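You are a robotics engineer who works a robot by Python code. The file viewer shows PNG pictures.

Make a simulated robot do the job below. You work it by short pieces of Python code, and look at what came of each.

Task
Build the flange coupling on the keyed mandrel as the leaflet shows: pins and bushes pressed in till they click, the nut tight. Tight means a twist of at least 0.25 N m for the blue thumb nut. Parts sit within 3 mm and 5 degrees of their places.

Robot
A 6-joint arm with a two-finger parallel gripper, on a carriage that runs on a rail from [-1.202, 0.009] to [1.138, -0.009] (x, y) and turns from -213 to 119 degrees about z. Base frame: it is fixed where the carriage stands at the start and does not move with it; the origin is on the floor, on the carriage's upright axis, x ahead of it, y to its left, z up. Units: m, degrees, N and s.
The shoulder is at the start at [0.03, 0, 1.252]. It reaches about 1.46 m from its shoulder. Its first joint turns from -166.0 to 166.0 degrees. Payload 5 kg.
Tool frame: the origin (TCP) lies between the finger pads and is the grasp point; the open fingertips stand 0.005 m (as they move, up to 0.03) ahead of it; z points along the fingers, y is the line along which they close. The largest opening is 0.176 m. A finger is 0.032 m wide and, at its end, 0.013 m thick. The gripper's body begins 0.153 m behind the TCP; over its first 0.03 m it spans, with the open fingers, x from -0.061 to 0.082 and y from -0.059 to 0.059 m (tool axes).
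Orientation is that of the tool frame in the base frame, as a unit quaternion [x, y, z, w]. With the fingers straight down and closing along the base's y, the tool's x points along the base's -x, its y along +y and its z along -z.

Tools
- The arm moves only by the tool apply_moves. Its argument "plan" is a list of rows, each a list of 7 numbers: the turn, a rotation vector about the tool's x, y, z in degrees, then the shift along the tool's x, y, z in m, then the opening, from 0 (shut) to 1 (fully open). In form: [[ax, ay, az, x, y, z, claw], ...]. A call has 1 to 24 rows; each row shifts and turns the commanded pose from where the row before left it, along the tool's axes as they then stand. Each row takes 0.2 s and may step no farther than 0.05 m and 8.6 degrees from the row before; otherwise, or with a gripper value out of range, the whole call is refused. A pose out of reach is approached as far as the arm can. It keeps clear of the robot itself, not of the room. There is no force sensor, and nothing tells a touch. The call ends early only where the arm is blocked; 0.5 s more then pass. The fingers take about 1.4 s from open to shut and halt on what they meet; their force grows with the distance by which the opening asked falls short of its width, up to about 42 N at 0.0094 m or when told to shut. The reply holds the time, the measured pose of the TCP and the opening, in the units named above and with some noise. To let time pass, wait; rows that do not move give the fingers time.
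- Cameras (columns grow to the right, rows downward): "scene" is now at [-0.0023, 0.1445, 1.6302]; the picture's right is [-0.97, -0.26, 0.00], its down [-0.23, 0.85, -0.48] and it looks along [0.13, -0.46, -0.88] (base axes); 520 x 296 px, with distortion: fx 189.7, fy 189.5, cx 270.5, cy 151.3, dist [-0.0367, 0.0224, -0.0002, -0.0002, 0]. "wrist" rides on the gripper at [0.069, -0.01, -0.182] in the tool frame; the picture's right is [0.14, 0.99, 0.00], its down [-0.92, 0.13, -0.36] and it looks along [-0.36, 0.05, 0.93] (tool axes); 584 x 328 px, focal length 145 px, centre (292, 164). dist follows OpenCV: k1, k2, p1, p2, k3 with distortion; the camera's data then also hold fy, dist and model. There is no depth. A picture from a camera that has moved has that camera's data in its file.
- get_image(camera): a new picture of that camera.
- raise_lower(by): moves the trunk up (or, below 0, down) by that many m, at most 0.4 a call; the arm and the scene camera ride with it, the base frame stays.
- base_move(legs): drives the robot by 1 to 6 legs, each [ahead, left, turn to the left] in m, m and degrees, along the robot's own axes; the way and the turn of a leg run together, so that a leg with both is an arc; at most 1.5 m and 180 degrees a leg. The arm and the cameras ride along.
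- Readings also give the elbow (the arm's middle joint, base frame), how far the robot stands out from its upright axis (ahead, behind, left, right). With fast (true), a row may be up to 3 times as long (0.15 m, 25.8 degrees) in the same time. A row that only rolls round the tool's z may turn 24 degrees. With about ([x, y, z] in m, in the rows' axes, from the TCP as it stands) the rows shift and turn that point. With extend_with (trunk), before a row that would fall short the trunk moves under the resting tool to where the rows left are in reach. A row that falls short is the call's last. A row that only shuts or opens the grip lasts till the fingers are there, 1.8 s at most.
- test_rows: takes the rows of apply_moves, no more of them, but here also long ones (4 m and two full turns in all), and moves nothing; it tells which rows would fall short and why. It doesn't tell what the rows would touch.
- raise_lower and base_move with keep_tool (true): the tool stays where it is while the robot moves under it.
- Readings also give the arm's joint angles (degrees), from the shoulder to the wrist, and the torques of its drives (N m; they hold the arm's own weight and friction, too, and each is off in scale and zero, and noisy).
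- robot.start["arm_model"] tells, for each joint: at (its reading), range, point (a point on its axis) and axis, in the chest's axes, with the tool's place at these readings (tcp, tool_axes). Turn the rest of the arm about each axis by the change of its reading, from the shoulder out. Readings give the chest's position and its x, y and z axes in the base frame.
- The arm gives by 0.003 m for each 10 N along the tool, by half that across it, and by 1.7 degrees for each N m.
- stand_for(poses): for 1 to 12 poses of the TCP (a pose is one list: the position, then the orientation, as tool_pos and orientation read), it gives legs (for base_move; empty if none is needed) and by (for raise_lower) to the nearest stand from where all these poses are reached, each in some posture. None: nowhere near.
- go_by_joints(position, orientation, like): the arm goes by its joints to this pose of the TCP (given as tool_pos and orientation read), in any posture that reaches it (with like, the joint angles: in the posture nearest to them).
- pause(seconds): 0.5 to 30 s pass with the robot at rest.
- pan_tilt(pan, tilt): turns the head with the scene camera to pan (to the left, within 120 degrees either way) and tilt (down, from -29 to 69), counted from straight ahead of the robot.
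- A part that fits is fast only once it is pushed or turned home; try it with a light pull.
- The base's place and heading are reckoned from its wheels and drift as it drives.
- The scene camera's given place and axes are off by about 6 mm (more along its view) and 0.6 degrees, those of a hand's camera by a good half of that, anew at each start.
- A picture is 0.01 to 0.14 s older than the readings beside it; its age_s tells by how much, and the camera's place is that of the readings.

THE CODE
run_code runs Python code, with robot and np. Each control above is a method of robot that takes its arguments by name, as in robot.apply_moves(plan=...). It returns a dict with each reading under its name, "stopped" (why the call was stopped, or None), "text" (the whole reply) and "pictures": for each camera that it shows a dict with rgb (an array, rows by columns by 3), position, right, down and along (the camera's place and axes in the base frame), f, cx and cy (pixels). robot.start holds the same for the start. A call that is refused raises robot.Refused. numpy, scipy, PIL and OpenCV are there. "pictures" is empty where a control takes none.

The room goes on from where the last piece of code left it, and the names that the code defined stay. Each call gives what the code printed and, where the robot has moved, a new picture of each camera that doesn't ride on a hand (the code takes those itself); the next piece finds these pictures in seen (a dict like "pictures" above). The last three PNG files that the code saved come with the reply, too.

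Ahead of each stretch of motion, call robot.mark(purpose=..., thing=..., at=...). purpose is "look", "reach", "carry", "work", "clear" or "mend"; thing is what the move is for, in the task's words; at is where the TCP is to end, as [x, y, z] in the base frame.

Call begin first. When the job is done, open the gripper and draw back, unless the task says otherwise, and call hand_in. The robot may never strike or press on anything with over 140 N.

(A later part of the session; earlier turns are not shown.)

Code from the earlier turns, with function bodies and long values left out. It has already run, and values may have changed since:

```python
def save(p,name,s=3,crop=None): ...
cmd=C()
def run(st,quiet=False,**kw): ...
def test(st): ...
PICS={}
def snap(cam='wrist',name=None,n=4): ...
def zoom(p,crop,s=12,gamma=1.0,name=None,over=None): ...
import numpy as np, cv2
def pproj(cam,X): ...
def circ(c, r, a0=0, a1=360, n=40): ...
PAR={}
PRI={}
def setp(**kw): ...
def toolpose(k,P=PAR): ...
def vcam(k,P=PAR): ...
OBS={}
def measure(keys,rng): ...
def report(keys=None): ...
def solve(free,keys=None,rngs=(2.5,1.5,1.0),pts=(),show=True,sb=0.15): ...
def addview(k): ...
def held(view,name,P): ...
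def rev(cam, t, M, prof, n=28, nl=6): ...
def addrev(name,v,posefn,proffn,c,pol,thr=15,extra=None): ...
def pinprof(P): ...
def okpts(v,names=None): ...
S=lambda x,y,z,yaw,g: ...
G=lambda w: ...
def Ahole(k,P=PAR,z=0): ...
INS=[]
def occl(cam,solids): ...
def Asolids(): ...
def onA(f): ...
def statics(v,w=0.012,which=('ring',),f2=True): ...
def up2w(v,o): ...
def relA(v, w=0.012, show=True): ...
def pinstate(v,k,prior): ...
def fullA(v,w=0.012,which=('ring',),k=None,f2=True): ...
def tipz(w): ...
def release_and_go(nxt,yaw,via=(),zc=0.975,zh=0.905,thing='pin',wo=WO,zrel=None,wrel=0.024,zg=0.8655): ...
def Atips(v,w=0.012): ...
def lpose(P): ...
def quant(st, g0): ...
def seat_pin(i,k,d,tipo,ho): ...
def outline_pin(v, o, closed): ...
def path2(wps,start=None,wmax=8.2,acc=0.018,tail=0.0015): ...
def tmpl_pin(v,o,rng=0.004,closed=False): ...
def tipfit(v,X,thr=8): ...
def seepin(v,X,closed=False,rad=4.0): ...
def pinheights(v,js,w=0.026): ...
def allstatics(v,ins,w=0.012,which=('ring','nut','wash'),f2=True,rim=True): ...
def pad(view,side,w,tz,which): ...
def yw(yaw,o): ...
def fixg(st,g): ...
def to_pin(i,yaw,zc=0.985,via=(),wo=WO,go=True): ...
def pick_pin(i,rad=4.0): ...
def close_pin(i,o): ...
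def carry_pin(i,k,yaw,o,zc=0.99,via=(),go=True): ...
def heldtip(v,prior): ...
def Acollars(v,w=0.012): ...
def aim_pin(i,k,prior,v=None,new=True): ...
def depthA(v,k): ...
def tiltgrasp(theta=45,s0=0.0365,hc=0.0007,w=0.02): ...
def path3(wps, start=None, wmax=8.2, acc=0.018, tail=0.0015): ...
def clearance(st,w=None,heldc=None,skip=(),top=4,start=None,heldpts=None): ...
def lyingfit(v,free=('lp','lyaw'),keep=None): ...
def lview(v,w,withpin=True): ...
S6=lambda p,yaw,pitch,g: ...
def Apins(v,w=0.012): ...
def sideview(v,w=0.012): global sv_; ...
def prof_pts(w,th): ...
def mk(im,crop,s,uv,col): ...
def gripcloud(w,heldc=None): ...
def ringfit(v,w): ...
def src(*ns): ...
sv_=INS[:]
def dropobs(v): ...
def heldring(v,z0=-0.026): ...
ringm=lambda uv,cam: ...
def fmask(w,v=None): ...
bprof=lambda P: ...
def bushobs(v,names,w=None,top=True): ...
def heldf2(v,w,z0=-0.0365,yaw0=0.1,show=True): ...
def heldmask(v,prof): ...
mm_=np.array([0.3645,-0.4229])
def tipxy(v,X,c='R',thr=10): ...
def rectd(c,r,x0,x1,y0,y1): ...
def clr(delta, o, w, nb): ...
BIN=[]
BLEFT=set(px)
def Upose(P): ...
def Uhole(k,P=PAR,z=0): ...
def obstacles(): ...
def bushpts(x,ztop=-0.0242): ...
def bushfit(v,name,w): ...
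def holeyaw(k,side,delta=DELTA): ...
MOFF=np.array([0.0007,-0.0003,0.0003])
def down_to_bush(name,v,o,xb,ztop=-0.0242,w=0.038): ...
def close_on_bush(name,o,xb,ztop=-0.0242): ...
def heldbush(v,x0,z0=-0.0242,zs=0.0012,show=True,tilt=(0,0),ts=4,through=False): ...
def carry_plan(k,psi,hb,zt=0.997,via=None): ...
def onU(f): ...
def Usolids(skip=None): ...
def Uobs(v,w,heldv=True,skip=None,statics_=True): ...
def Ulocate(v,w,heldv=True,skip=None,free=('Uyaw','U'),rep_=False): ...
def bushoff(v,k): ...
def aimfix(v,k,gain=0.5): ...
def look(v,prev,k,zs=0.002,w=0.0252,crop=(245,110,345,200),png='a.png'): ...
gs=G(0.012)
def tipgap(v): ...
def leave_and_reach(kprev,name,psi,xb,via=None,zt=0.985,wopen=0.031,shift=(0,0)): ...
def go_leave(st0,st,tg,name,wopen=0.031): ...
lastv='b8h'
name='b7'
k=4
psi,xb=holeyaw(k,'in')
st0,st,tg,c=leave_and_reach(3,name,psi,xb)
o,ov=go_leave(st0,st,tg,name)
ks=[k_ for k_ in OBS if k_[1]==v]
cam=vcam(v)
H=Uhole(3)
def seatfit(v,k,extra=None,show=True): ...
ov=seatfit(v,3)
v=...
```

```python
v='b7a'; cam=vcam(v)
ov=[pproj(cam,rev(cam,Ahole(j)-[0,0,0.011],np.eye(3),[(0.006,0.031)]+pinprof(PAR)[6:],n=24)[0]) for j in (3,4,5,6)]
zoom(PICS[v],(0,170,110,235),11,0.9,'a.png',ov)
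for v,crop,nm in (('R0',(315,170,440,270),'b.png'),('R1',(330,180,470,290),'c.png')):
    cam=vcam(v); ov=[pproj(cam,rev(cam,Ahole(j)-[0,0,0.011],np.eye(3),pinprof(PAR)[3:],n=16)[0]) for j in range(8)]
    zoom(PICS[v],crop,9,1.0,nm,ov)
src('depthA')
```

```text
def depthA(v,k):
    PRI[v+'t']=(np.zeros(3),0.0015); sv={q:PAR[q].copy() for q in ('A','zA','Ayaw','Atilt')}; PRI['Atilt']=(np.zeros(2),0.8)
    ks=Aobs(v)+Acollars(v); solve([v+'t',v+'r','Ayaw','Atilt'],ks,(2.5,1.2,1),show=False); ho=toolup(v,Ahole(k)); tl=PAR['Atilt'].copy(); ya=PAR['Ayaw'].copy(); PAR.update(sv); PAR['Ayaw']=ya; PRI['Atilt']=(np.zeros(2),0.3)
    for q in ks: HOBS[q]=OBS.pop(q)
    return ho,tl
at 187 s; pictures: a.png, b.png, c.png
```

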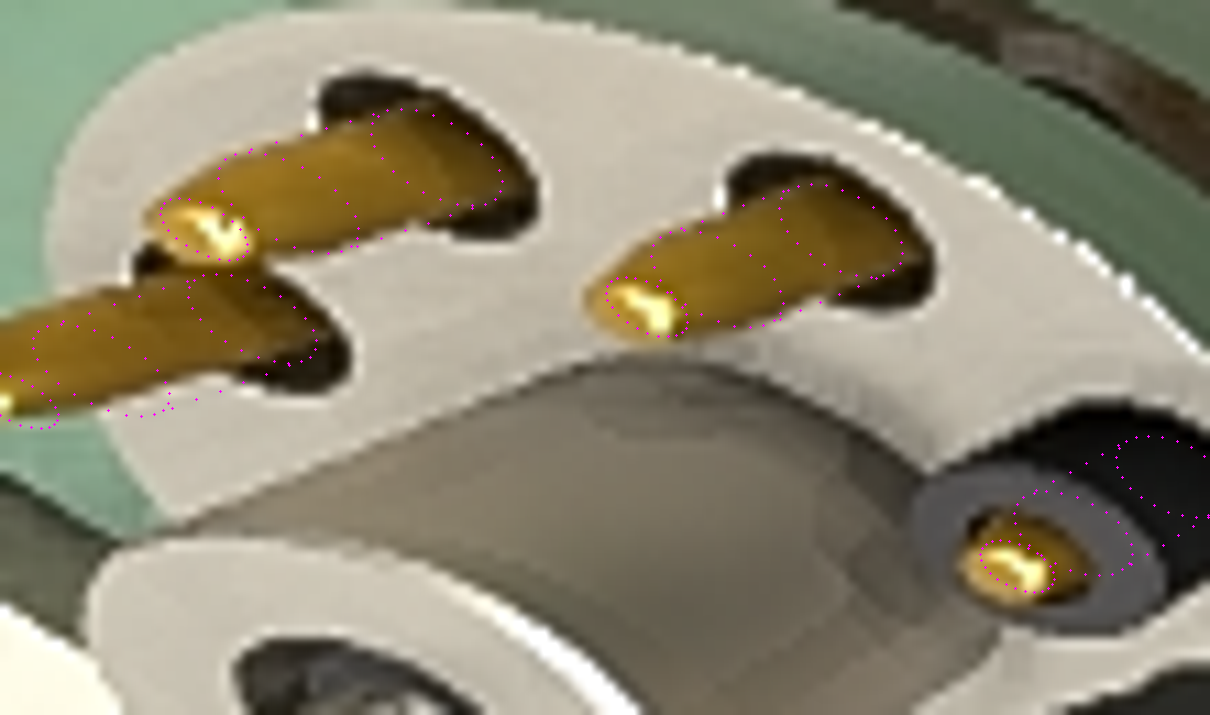

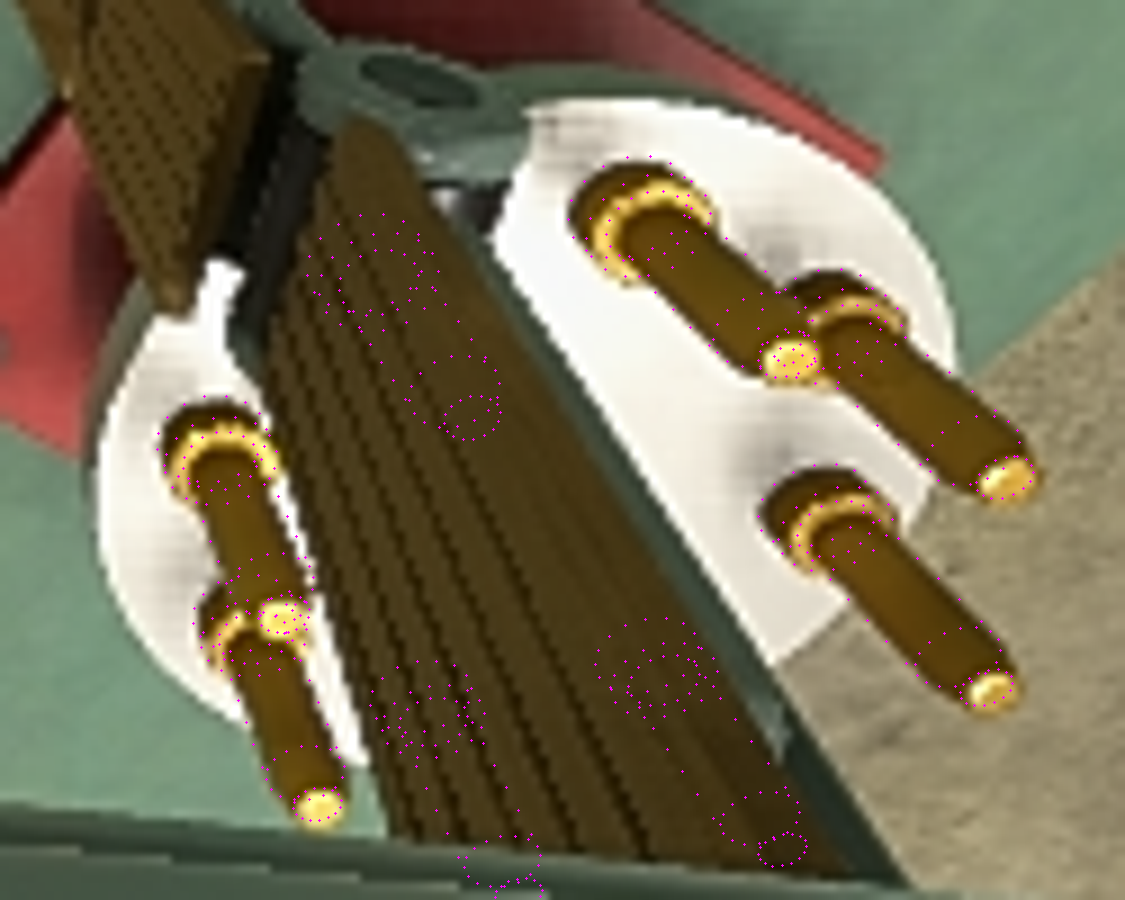

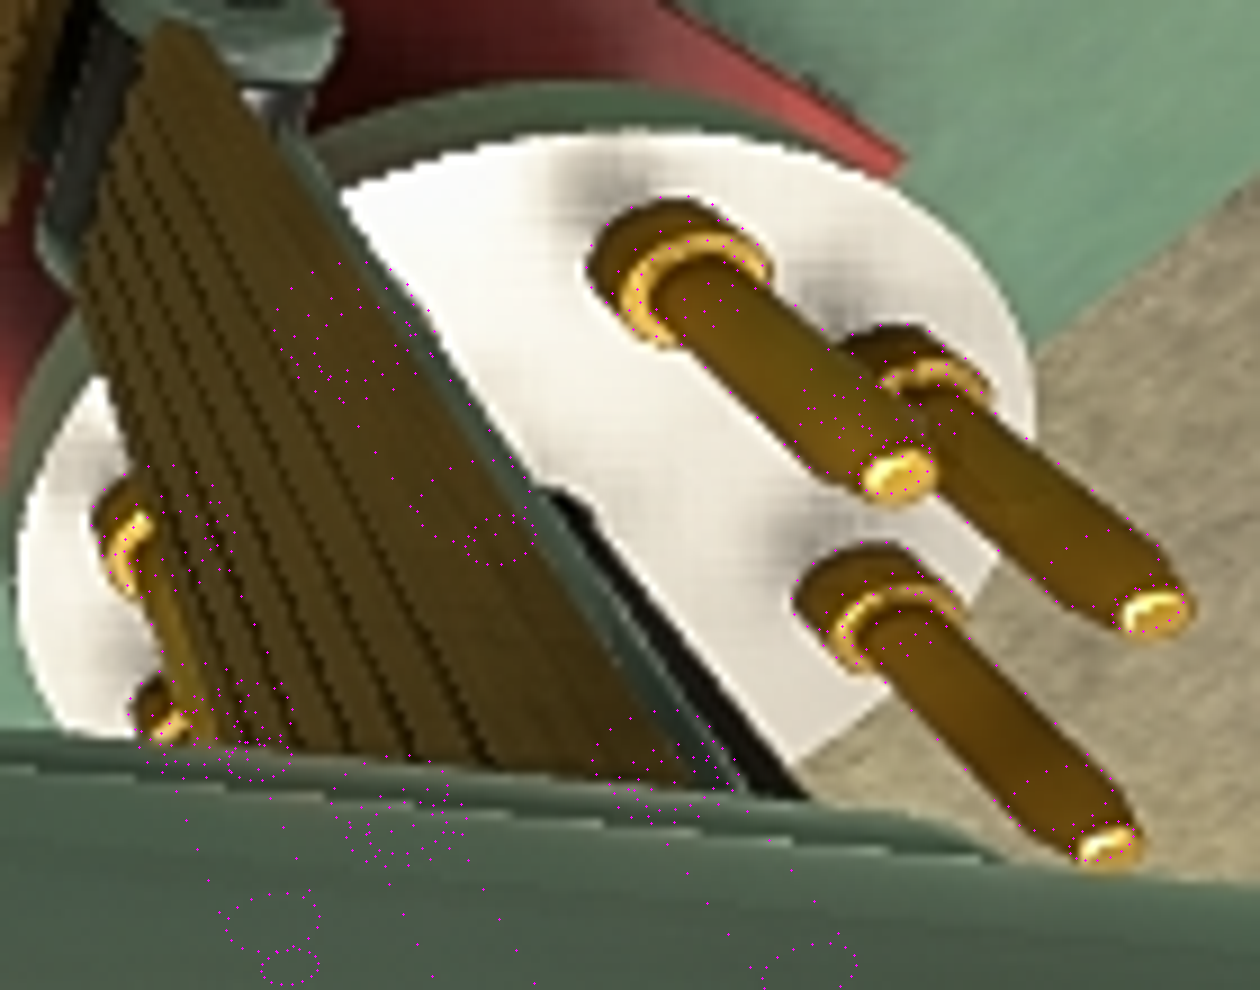

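```python
setp(zU=0.9102,U=mm_)
o,ov=down_to_bush(name,name+'a',o,xb)
assert abs(o[1])<0.003 and abs(o[0]-xb)<0.003
r=close_on_bush(name,o,xb)
v=name+'c'; ov=heldbush(v,xb,0.8403-toolpose(v)[0][2],0.0005)
zoom(PICS[v],(260,125,330,185),14,0.7,'a.png',ov)
```

```text
err now [-0.982  -1.4018 -2.5556] shift [  0.8865   0.3796 -24.3859]
4 rows; clearance mm [('b7', 6.2, 2), ('table', 17.3, 3), ('b6', 37.1, 2), ('b5', 83.2, 2)]
t 188.2 pos [0.0777, -0.3301, 0.8637] err mm [ 1.8  0.7 -1.9] rot err [0.1  0.05 0.19] w 0.0378 q [38.2, 26.2, 0.0, 131.7, 0.0, 22.3, -89.3] tq [0.86, -55.21, 0.74, -15.22, 0.28, -0.95, 0.17] chest 1.0525
('bob7', 'b7b') 39 / 136 mean -0.24 rms 0.39
('bib7', 'b7b') 20 / 20 mean 0.06 rms 0.12
b7 top in tool mm [  2.3551   0.2808 -23.1295] seen-old [0.4175 0.5348]
t 188.9 pos [0.0761, -0.3307, 0.8657] err mm [ 0.7  0.4 -0.8] rot err [0.1  0.05 0.19] w 0.0254 q [38.4, 26.0, 0.0, 131.8, 0.0, 22.3, -89.5] tq [0.17, -55.41, -0.07, -15.66, 0.24, -0.86, 0.22] chest 1.0525
b7cHp [0.00395, -0.00012, -0.02543] +- [0.00022, 0.00013, 0.0005]
b7cHtilt [0.00098, 1.22768] +- [0.29896, 2.49127]
('Ho', 'b7c') 7 / 136 mean 0.03 rms 0.12
('Hi', 'b7c') 24 / 24 mean -0.00 rms 0.13
('Ht', 'b7c') 9 / 9 mean 0.16 rms 0.20
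at 189 s; pictures: scene, a.png
```

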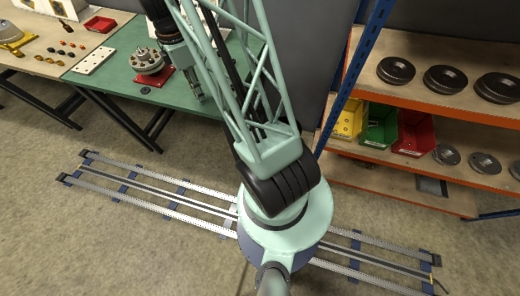

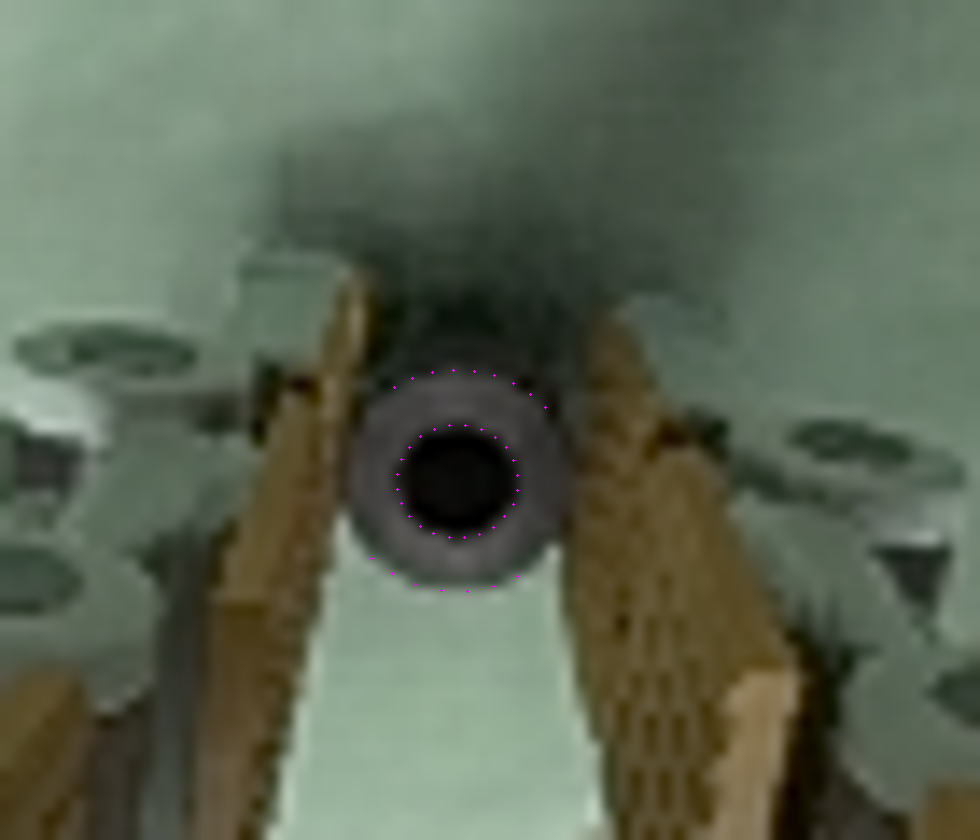

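```python
def carry(name,k,psi,**kw):
    BLEFT.discard(name); hb=PAR[name+'cHp'].copy()
    st,aim,c=carry_plan(k,psi,hb,**kw); assert c>0.004
    robot.mark(purpose='carry',thing='bush',at=[float(aim[0]),float(aim[1]),0.946])
    r=run(st); assert r['gripper_width']>0.023
    t=look(name+'d',name+'c',k,zs=0.001,crop=(235,105,355,205))
carry(name,k,psi)
```

```text
12 rows; clearance mm [('in4', 7.0, 11), ('hub', 12.6, 11), ('bush3', 20.1, 11), ('flange', 21.0, 11)]
t 191.5 pos [0.3131, -0.446, 0.9783] err mm [-0.4  0.2 -0.1] rot err [-0.16 -0.2   0.09] w 0.0254 q [34.4, 34.2, 0.0, 93.7, 0.0, 51.8, -85.4] tq [0.03, -73.51, 0.24, -22.46, 0.37, -0.94, 0.21] chest 1.0525
b7dHp [0.00393, -0.00028, -0.02559] +- [0.00037, 0.00015, 0.00095]
b7dHtilt [0.02124, 2.12824] +- [0.29772, 1.22449]
('Ho', 'b7d') 13 / 136 mean 0.01 rms 0.25
('Hi', 'b7d') 19 / 24 mean -0.15 rms 0.29
('Ht', 'b7d') 9 / 9 mean 0.33 rms 0.36
Uyaw [23.30103] +- [0.20159]
U [0.36467, -0.42326] +- [0.00016, 0.00017]
b7d tool [ 0.3123 -0.4454  0.9776] -cmd mm [-1.17  0.82 -0.83] rot [-0.18 -0.11  0.17]
bush top [ 0.315  -0.4426  0.952 ] bottom [ 0.3146 -0.4433  0.93  ] top-hole mm [-1.8805  1.2725 41.8158] bottom-hole [-2.3525  0.5704 19.8321]
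at 192 s; pictures: scene, a.png
```

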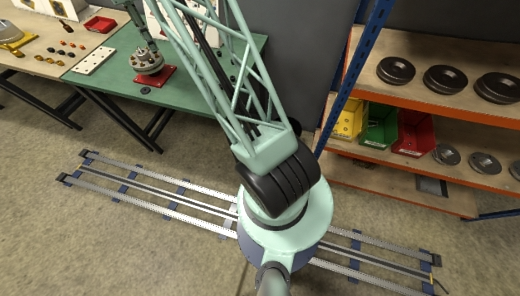

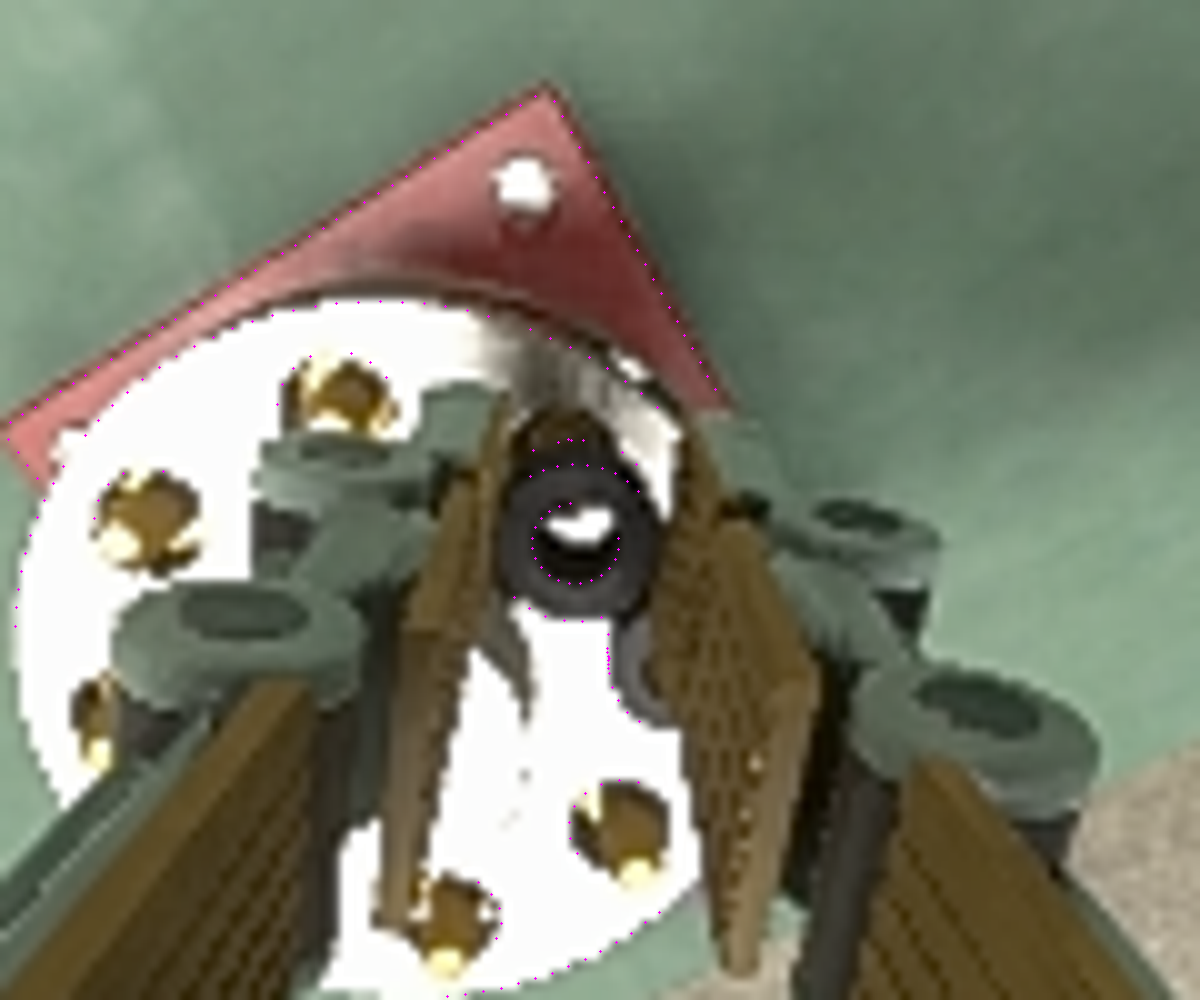

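```python
def aimfix(v,k,gain=0.3):
    t,R=held(v,v+'H',PAR); d=(Uhole(k)-t)[:2]; err=(toolpose(v)[0]-PICS[v]['cmd_p'])[:2]
    return cmd.p[:2]+d+gain*(err-MOFF[:2])
aim=aimfix(name+'d',k); g=cmd.g; print((aim-cmd.p[:2])*1000)
st=fixg(path2([(aim[0],aim[1],cmd.p[2]-0.004,cmd.yaw,g,0.004,0.0012),(aim[0],aim[1],0.955,cmd.yaw,g,0.006,0.002),(aim[0],aim[1],0.9462,cmd.yaw,g,0.004,0)],tail=0),g); clearance(st,w=0.0252,skip=(f'in{k}',))
r=run(st)
t=look(name+'e',name+'c',k,zs=0.0005); tipgap(name+'e')
```

```text
[ 1.3194 -0.9355]
7 rows; clearance mm [('flange', 6.0, 6), ('bush3', 6.0, 5), ('in5', 7.6, 4), ('hub', 8.0, 2)]
t 193.1 pos [0.3148, -0.4461, 0.9477] err mm [-0.   1.   1.5] rot err [-0.26 -0.25  0.09] w 0.0254 q [34.3, 36.0, 0.0, 94.8, -0.1, 48.9, -85.4] tq [-0.52, -72.49, 0.17, -22.76, 0.8, -1.38, 0.22] chest 1.0526
b7eHp [0.00417, -0.00012, -0.02541] +- [0.00022, 0.00013, 0.00049]
b7eHtilt [0.01613, 4.64699] +- [0.29633, 0.95642]
('Ho', 'b7e') 14 / 136 mean 0.07 rms 0.17
('Hi', 'b7e') 24 / 24 mean -0.22 rms 0.26
('Ht', 'b7e') 9 / 9 mean 0.03 rms 0.19
Uyaw [23.29707] +- [0.21702]
U [0.36478, -0.42317] +- [0.00016, 0.00017]
b7e tool [ 0.3149 -0.4465  0.9462] -cmd mm [0.07 0.69 0.02] rot [-0.17 -0.12  0.23]
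bush top [ 0.3176 -0.4433  0.9208] bottom [ 0.3165 -0.4448  0.8989] top-hole mm [ 0.5925  0.4036 10.606 ] bottom-hole [ -0.4754  -1.0523 -11.3197]
tip over top mm 1.6  side 0.38 n 16
at 193 s; pictures: scene, a.png
```

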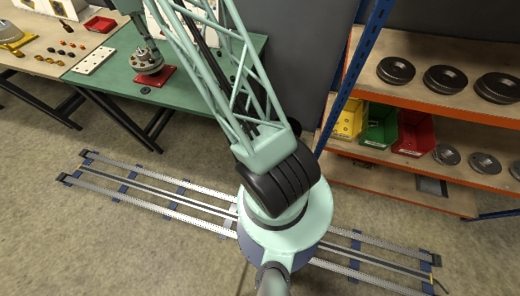

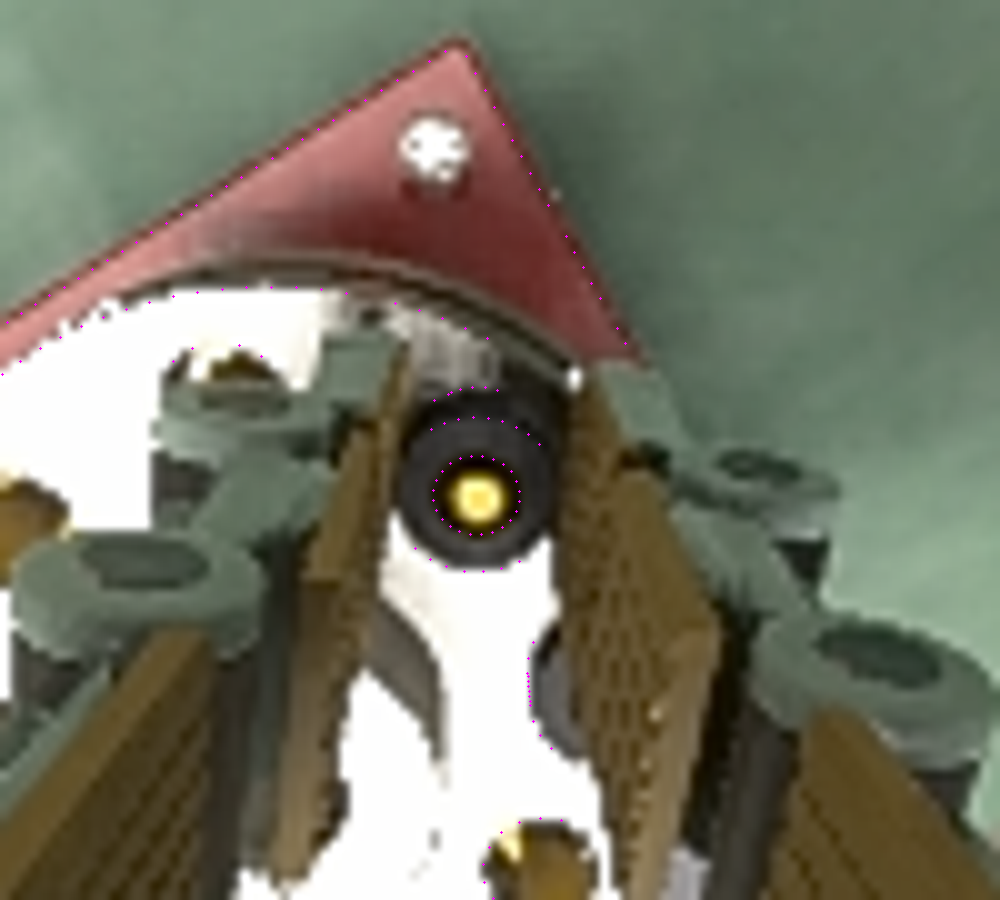

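```python
robot.mark(purpose='work',thing='bush',at=[float(aim[0]),float(aim[1]),0.945])
r=run([S(aim[0],aim[1],z,cmd.yaw,gs) for z in (0.945,0.942,0.939,0.936,0.934)])
t=look(name+'f',name+'c',k,zs=0.0005); tipgap(name+'f')
```

```text
t 194.3 pos [0.3139, -0.448, 0.9468] err mm [-0.9 -0.9 12.8] rot err [-0.21 -0.61  0.19] w 0.0254 q [34.4, 36.0, 0.0, 94.9, 0.1, 48.5, -85.8] tq [-1.33, -48.64, -0.21, -14.91, 1.25, -3.02, 0.24] chest 1.052
b7fHp [0.00419, -0.00013, -0.02541] +- [0.00022, 0.00014, 0.00049]
b7fHtilt [0.00956, 3.2518] +- [0.29774, 1.06969]
('Ho', 'b7f') 16 / 136 mean 0.15 rms 0.33
('Hi', 'b7f') 24 / 24 mean -0.30 rms 0.37
('Ht', 'b7f') 9 / 9 mean -0.04 rms 0.16
Uyaw [23.51935] +- [0.23299]
U [0.3646, -0.42311] +- [0.00017, 0.00017]
b7f tool [ 0.3148 -0.447   0.9453] -cmd mm [-0.03  0.11 11.25] rot [-0.15 -0.43  0.32]
bush top [ 0.3177 -0.4439  0.9199] bottom [ 0.3171 -0.4449  0.8979] top-hole mm [ 0.7577 -0.0311  9.6621] bottom-hole [  0.1456  -1.0662 -12.305 ]
tip over top mm 3.6  side 0.46 n 16
at 194 s; pictures: scene, a.png
```

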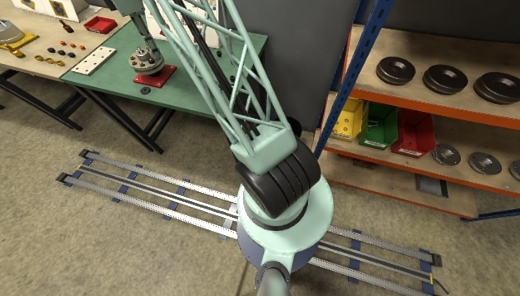

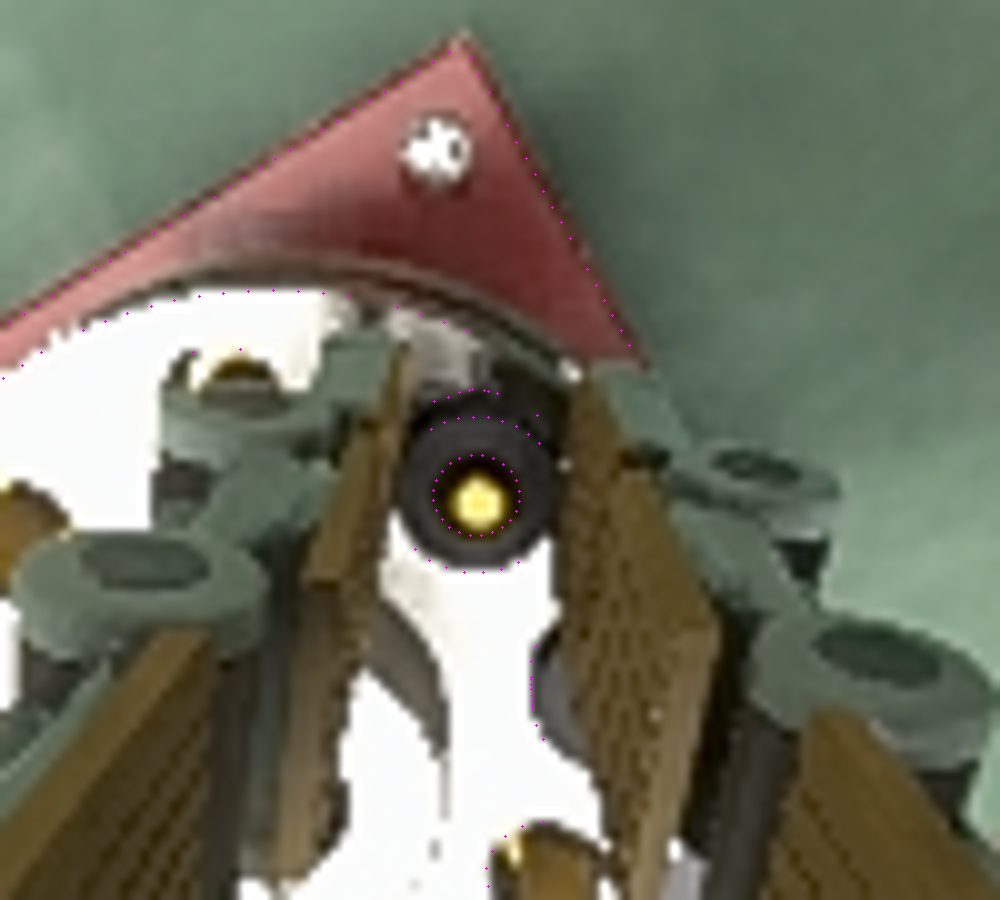

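```python
r=run([S(aim[0],aim[1],z,cmd.yaw,gs) for z in (0.940,0.9445,0.9452)])
t=look(name+'g',name+'c',k,zs=0.0005); tipgap(name+'g')
```

```text
t 195.0 pos [0.316, -0.4473, 0.9459] err mm [ 1.2 -0.2  0.7] rot err [-0.41  0.06  0.35] w 0.0254 q [34.2, 36.0, 0.0, 94.7, -0.5, 49.0, -85.0] tq [-0.31, -73.65, 0.27, -21.55, 0.97, -1.02, 0.23] chest 1.0528
b7gHp [0.00437, -0.00014, -0.02541] +- [0.00022, 0.00014, 0.00049]
b7gHtilt [0.0, 5.07667] +- [0.29847, 1.21258]
('Ho', 'b7g') 11 / 136 mean 0.19 rms 0.33
('Hi', 'b7g') 23 / 24 mean -0.25 rms 0.31
('Ht', 'b7g') 9 / 9 mean -0.18 rms 0.26
Uyaw [23.71002] +- [0.21587]
U [0.36479, -0.42303] +- [0.00016, 0.00017]
b7g tool [ 0.3154 -0.4467  0.9458] -cmd mm [0.55 0.46 0.63] rot [-0.39  0.12  0.27]
bush top [ 0.3181 -0.4435  0.9204] bottom [ 0.3169 -0.4452  0.8985] top-hole mm [ 0.9523  0.4298 10.1959] bottom-hole [ -0.3029  -1.2461 -11.7043]
tip over top mm 1.5  side 0.28 n 16
at 195 s; pictures: scene, a.png
```

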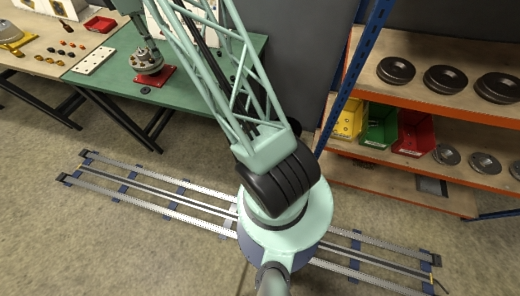

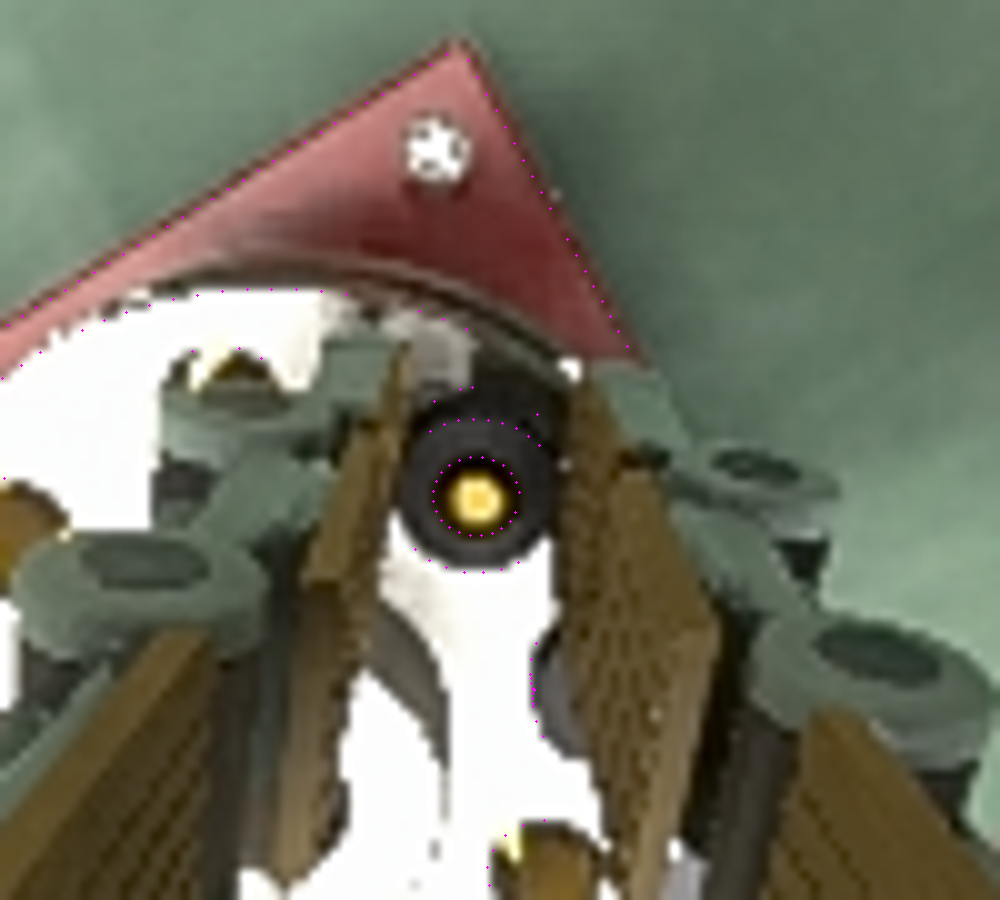

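```python
r=run([S(aim[0],aim[1],z,cmd.yaw,gs) for z in (0.9475,0.9492)])
t=look(name+'h',name+'c',k,zs=0.0005); tipgap(name+'h')
```

```text
t 195.6 pos [0.3161, -0.4473, 0.946] err mm [ 1.3 -0.2 -3.2] rot err [-0.36 -0.05  0.19] w 0.0254 q [34.2, 36.0, 0.0, 94.7, -0.4, 49.1, -85.1] tq [-1.25, -82.59, -0.17, -24.89, 1.06, -1.44, 0.19] chest 1.0529
b7hHp [0.00431, -0.0001, -0.02539] +- [0.00022, 0.00013, 0.00049]
b7hHtilt [0.00737, 5.35261] +- [0.29861, 1.81124]
('Ho', 'b7h') 10 / 136 mean -0.07 rms 0.39
('Hi', 'b7h') 24 / 24 mean -0.24 rms 0.28
('Ht', 'b7h') 8 / 9 mean -0.15 rms 0.20
Uyaw [23.81507] +- [0.21737]
U [0.36479, -0.4231] +- [0.00016, 0.00017]
b7h tool [ 0.3153 -0.4466  0.9461] -cmd mm [ 0.47  0.49 -3.08] rot [-0.29  0.04  0.22]
bush top [ 0.318  -0.4435  0.9207] bottom [ 0.3167 -0.4452  0.8988] top-hole mm [ 0.8008  0.6266 10.5146] bottom-hole [ -0.4925  -1.0915 -11.38  ]
tip over top mm 1.5  side 0.22 n 16
at 196 s; pictures: scene, a.png
```

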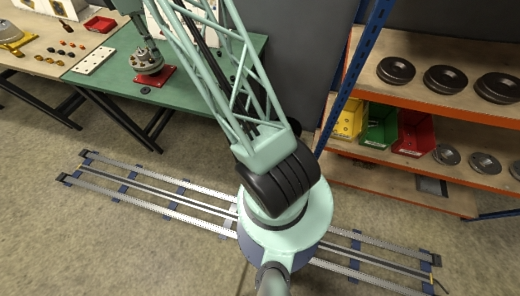

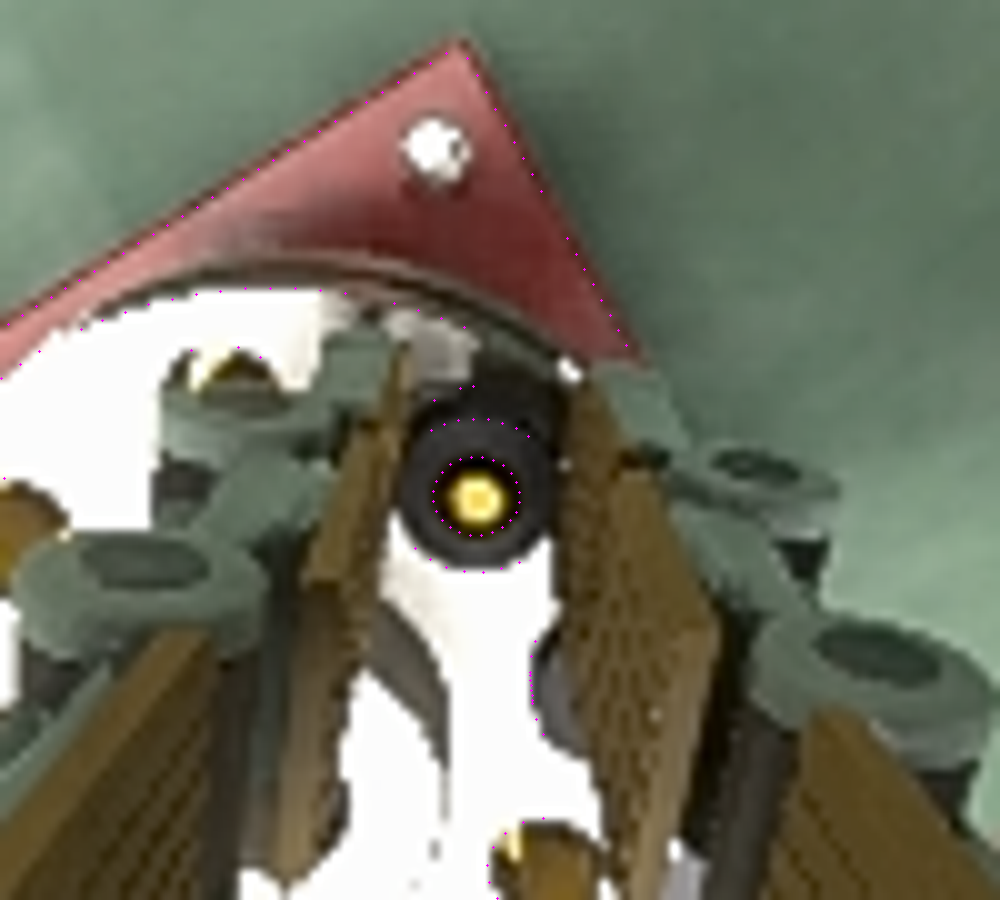

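```python
BIN.append(4); lastv=name+'h'; kprev=4; name='b6'; k=5; psi,xb=holeyaw(k,'in'); print(psi,xb)
st0,st,tg,c=leave_and_reach(kprev,name,psi,xb); assert c>0.002; test(st0+st)
o,ov=go_leave(st0,st,tg,name)
zoom(PICS[name+'z'],(245,110,345,200),10,0.8,'a.png'); save(PICS[name+'a'],'b.png',2.5)
```

```text
96.35000000000002 0.003
12 rows; clearance mm [('in5', 5.1, 0), ('bush3', 5.8, 0), ('hub', 8.0, 0), ('flange', 8.1, 0)]
11 rows; clearance mm [('hub', 8.6, 0), ('in5', 13.3, 0), ('in4', 14.0, 0), ('bush4', 14.1, 0)]
14 every row is in reach
t 196.4 pos [0.3158, -0.447, 0.945] err mm [ 1.   0.1 -0.8] rot err [0.1  0.05 0.19] w 0.0308 q [34.3, 36.2, 0.0, 94.4, 0.0, 49.6, -85.5] tq [0.3, -77.77, 0.39, -22.18, 0.43, -1.04, 0.16] chest 1.053
t 199.1 pos [0.0163, -0.3718, 0.8868] err mm [-0.7 -1.  -3.2] rot err [-0.08 -0.09 -0.03] w 0.0378 q [45.7, 23.1, 0.0, 133.3, 0.0, 23.4, -141.6] tq [0.6, -54.0, -0.54, -16.84, 0.42, -0.86, 0.34] chest 1.053
('bob6', 'b6a') 42 / 136 mean -0.19 rms 0.29
('bib6', 'b6a') 20 / 20 mean 0.05 rms 0.12
b6 top in tool mm [  3.0711  -1.269  -46.0781] seen-old [ 0.6544 -0.4974]
at 199 s; pictures: scene, a.png, b.png
```

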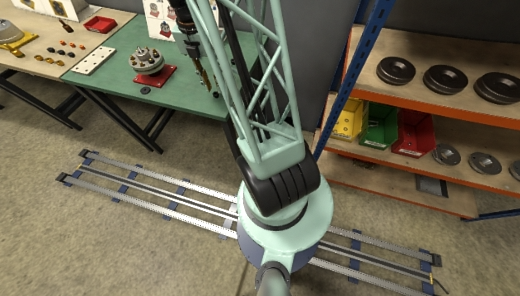

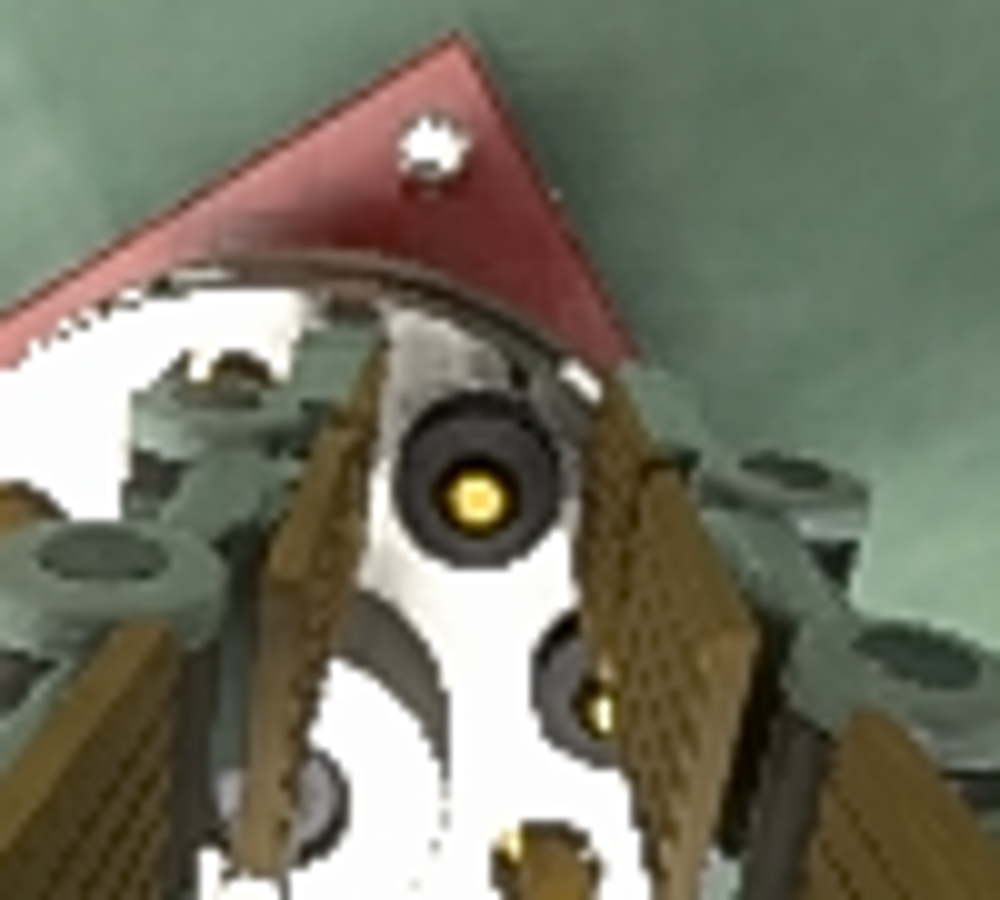

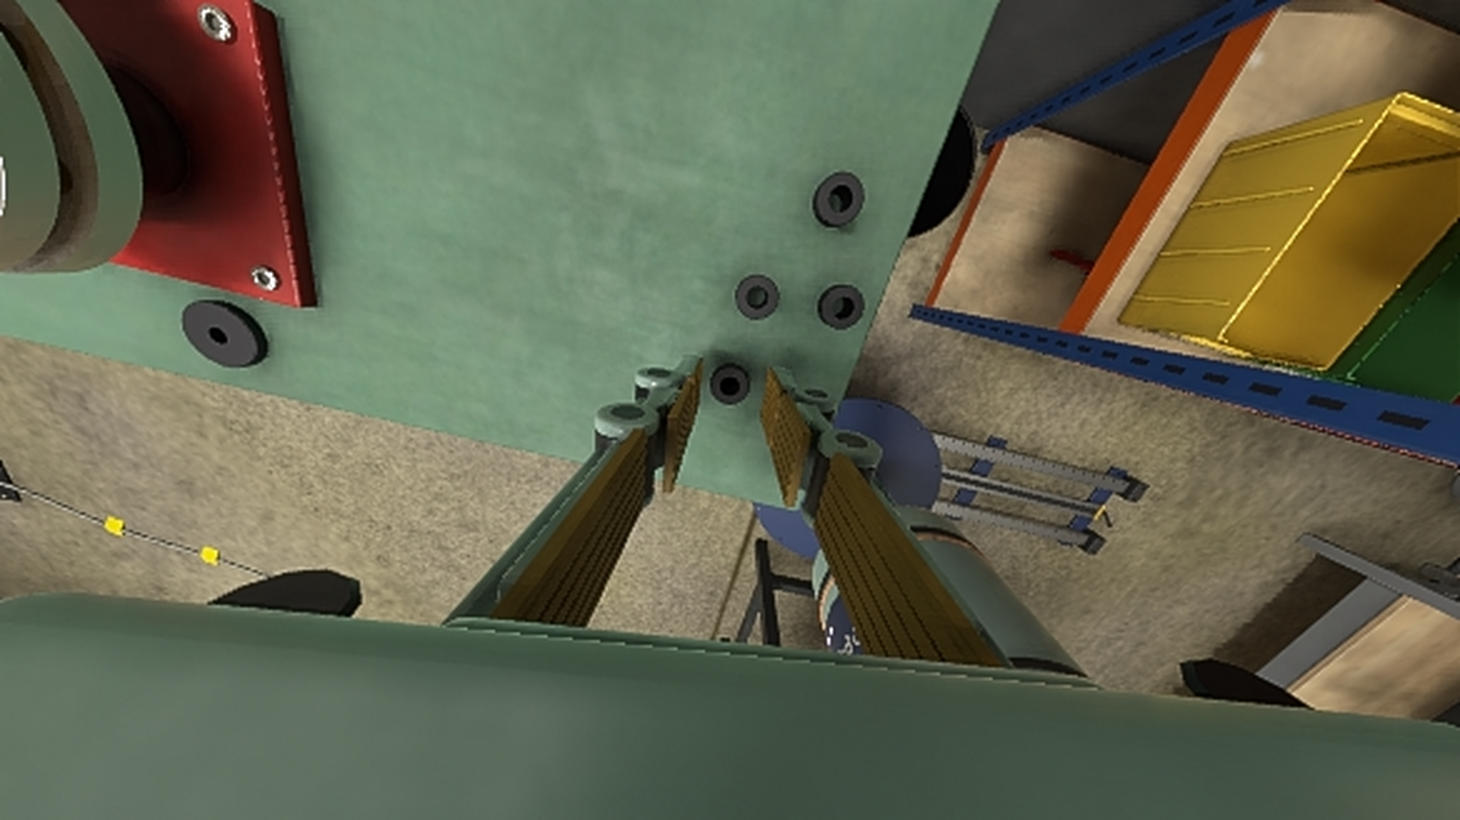

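```python
def down_to_bush(name,v,o,xb,ztop=-0.0245,w=0.038):
    want=np.array([xb,0,ztop]); d=up2w(v,o-want)
    true_now=np.array([*PAR[name],0.8403])-up2w(v,o); err=true_now-cmd.p
    tgt=cmd.p+d+np.array([0.4,0.4,0.3])*(err-MOFF); print('err now',err*1000,'shift',(tgt-cmd.p)*1000)
    st=fixg(path2([(tgt[0],tgt[1],tgt[2]+0.010,cmd.yaw,cmd.g,0.016,0.004),(*tgt,cmd.yaw,cmd.g,0.012,0)]),cmd.g)
    c=clearance(st); assert c>0.002
    run(st); v2=name+'b'; snap('wrist',v2,4); addview(v2); return bushfit(v2,name,w)
def close_on_bush(name,o,xb,ztop=-0.0245):
    e=o-np.array([xb,0,ztop]); d=up2w(name+'b',e); p=cmd.p+d*0.7
    if abs(e[0])<0.002 and abs(e[1])<0.0012 and -0.001<e[2]<0.002: st=[S(*cmd.p,cmd.yaw,G(0.018))]
    else: st=[S(*p,cmd.yaw,G(0.032)),S(*p,cmd.yaw,G(0.018))]
    r=run(st); v=name+'c'; snap('wrist',v,4); addview(v); return r
def pick(name,o,xb):
    o,ov=down_to_bush(name,name+'a',o,xb)
    assert abs(o[1])<0.003 and abs(o[0]-xb)<0.003
    r=close_on_bush(name,o,xb); assert 0.0235<r['gripper_width']<0.027
    v=name+'c'; ov=heldbush(v,xb,0.8403-toolpose(v)[0][2],0.0005); zoom(PICS[v],(260,125,330,185),10,0.7,'b.png',ov)
    hb=PAR[v+'Hp']; assert -0.0265<hb[2]<-0.0215 and abs(hb[0]-xb)<0.003
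pick(name,o,xb)
carry(name,k,psi)
```

```text
err now [-0.6373 -0.4084 -3.6167] shift [  0.7574   0.1194 -22.7512]
3 rows; clearance mm [('b6', 6.3, 2), ('table', 19.0, 2), ('b5', 26.7, 2), ('b4', 35.4, 1)]
t 200.1 pos [0.0194, -0.3711, 0.8653] err mm [ 1.6 -0.4 -1.9] rot err [-0.08 -0.09 -0.03] w 0.0378 q [45.5, 25.2, 0.0, 134.0, 0.0, 20.7, -141.4] tq [0.43, -54.9, 0.21, -15.78, 0.3, -0.84, 0.32] chest 1.053
('bob6', 'b6b') 41 / 136 mean -0.17 rms 0.27
('bib6', 'b6b') 20 / 20 mean -0.02 rms 0.11
b6 top in tool mm [  3.0527  -0.3585 -24.7673] seen-old [1.1492 0.4194]
t 200.8 pos [0.0193, -0.371, 0.8654] err mm [ 1.5 -0.3 -1.8] rot err [-0.08 -0.09 -0.03] w 0.0256 q [45.5, 25.2, 0.0, 134.0, -0.1, 20.7, -141.4] tq [0.61, -53.62, -1.05, -14.41, 0.44, -0.97, 0.15] chest 1.053
b6cHp [0.00299, 0.0, -0.02484] +- [0.00021, 0.00013, 0.00049]
b6cHtilt [-0.0023, -0.30001] +- [0.29877, 1.66005]
('Ho', 'b6c') 11 / 136 mean 0.04 rms 0.14
('Hi', 'b6c') 24 / 24 mean 0.02 rms 0.10
('Ht', 'b6c') 9 / 9 mean 0.07 rms 0.19
14 rows; clearance mm [('in5', 7.0, 13), ('hub', 11.5, 13), ('bush4', 19.8, 13), ('flange', 21.0, 13)]
t 203.9 pos [0.345, -0.4728, 0.9769] err mm [-0.6  1.5 -0.9] rot err [-0.24 -0.09 -0.03] w 0.0256 q [34.7, 37.5, 0.0, 87.2, 0.0, 55.1, -130.6] tq [0.51, -80.81, 0.11, -23.44, 0.31, -0.89, 0.2] chest 1.053
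b6dHp [0.00309, -0.0, -0.02507] +- [0.00039, 0.00016, 0.00096]
b6dHtilt [0.01099, 0.46696] +- [0.29882, 2.30704]
('Ho', 'b6d') 14 / 136 mean 0.10 rms 0.47
('Hi', 'b6d') 18 / 24 mean 0.10 rms 0.38
('Ht', 'b6d') 9 / 9 mean 0.11 rms 0.23
Uyaw [23.87711] +- [0.18685]
U [0.36485, -0.42298] +- [0.00015, 0.00018]
b6d tool [ 0.3444 -0.473   0.9763] -cmd mm [-1.25  1.21 -1.49] rot [-0.21 -0.1  -0.05]
bush top [ 0.3441 -0.4701  0.9513] bottom [ 0.3441 -0.4703  0.9293] top-hole mm [-2.018   1.4206 41.0662] bottom-hole [-1.9644  1.162  19.0678]
at 204 s; pictures: scene, b.png, a.png
```

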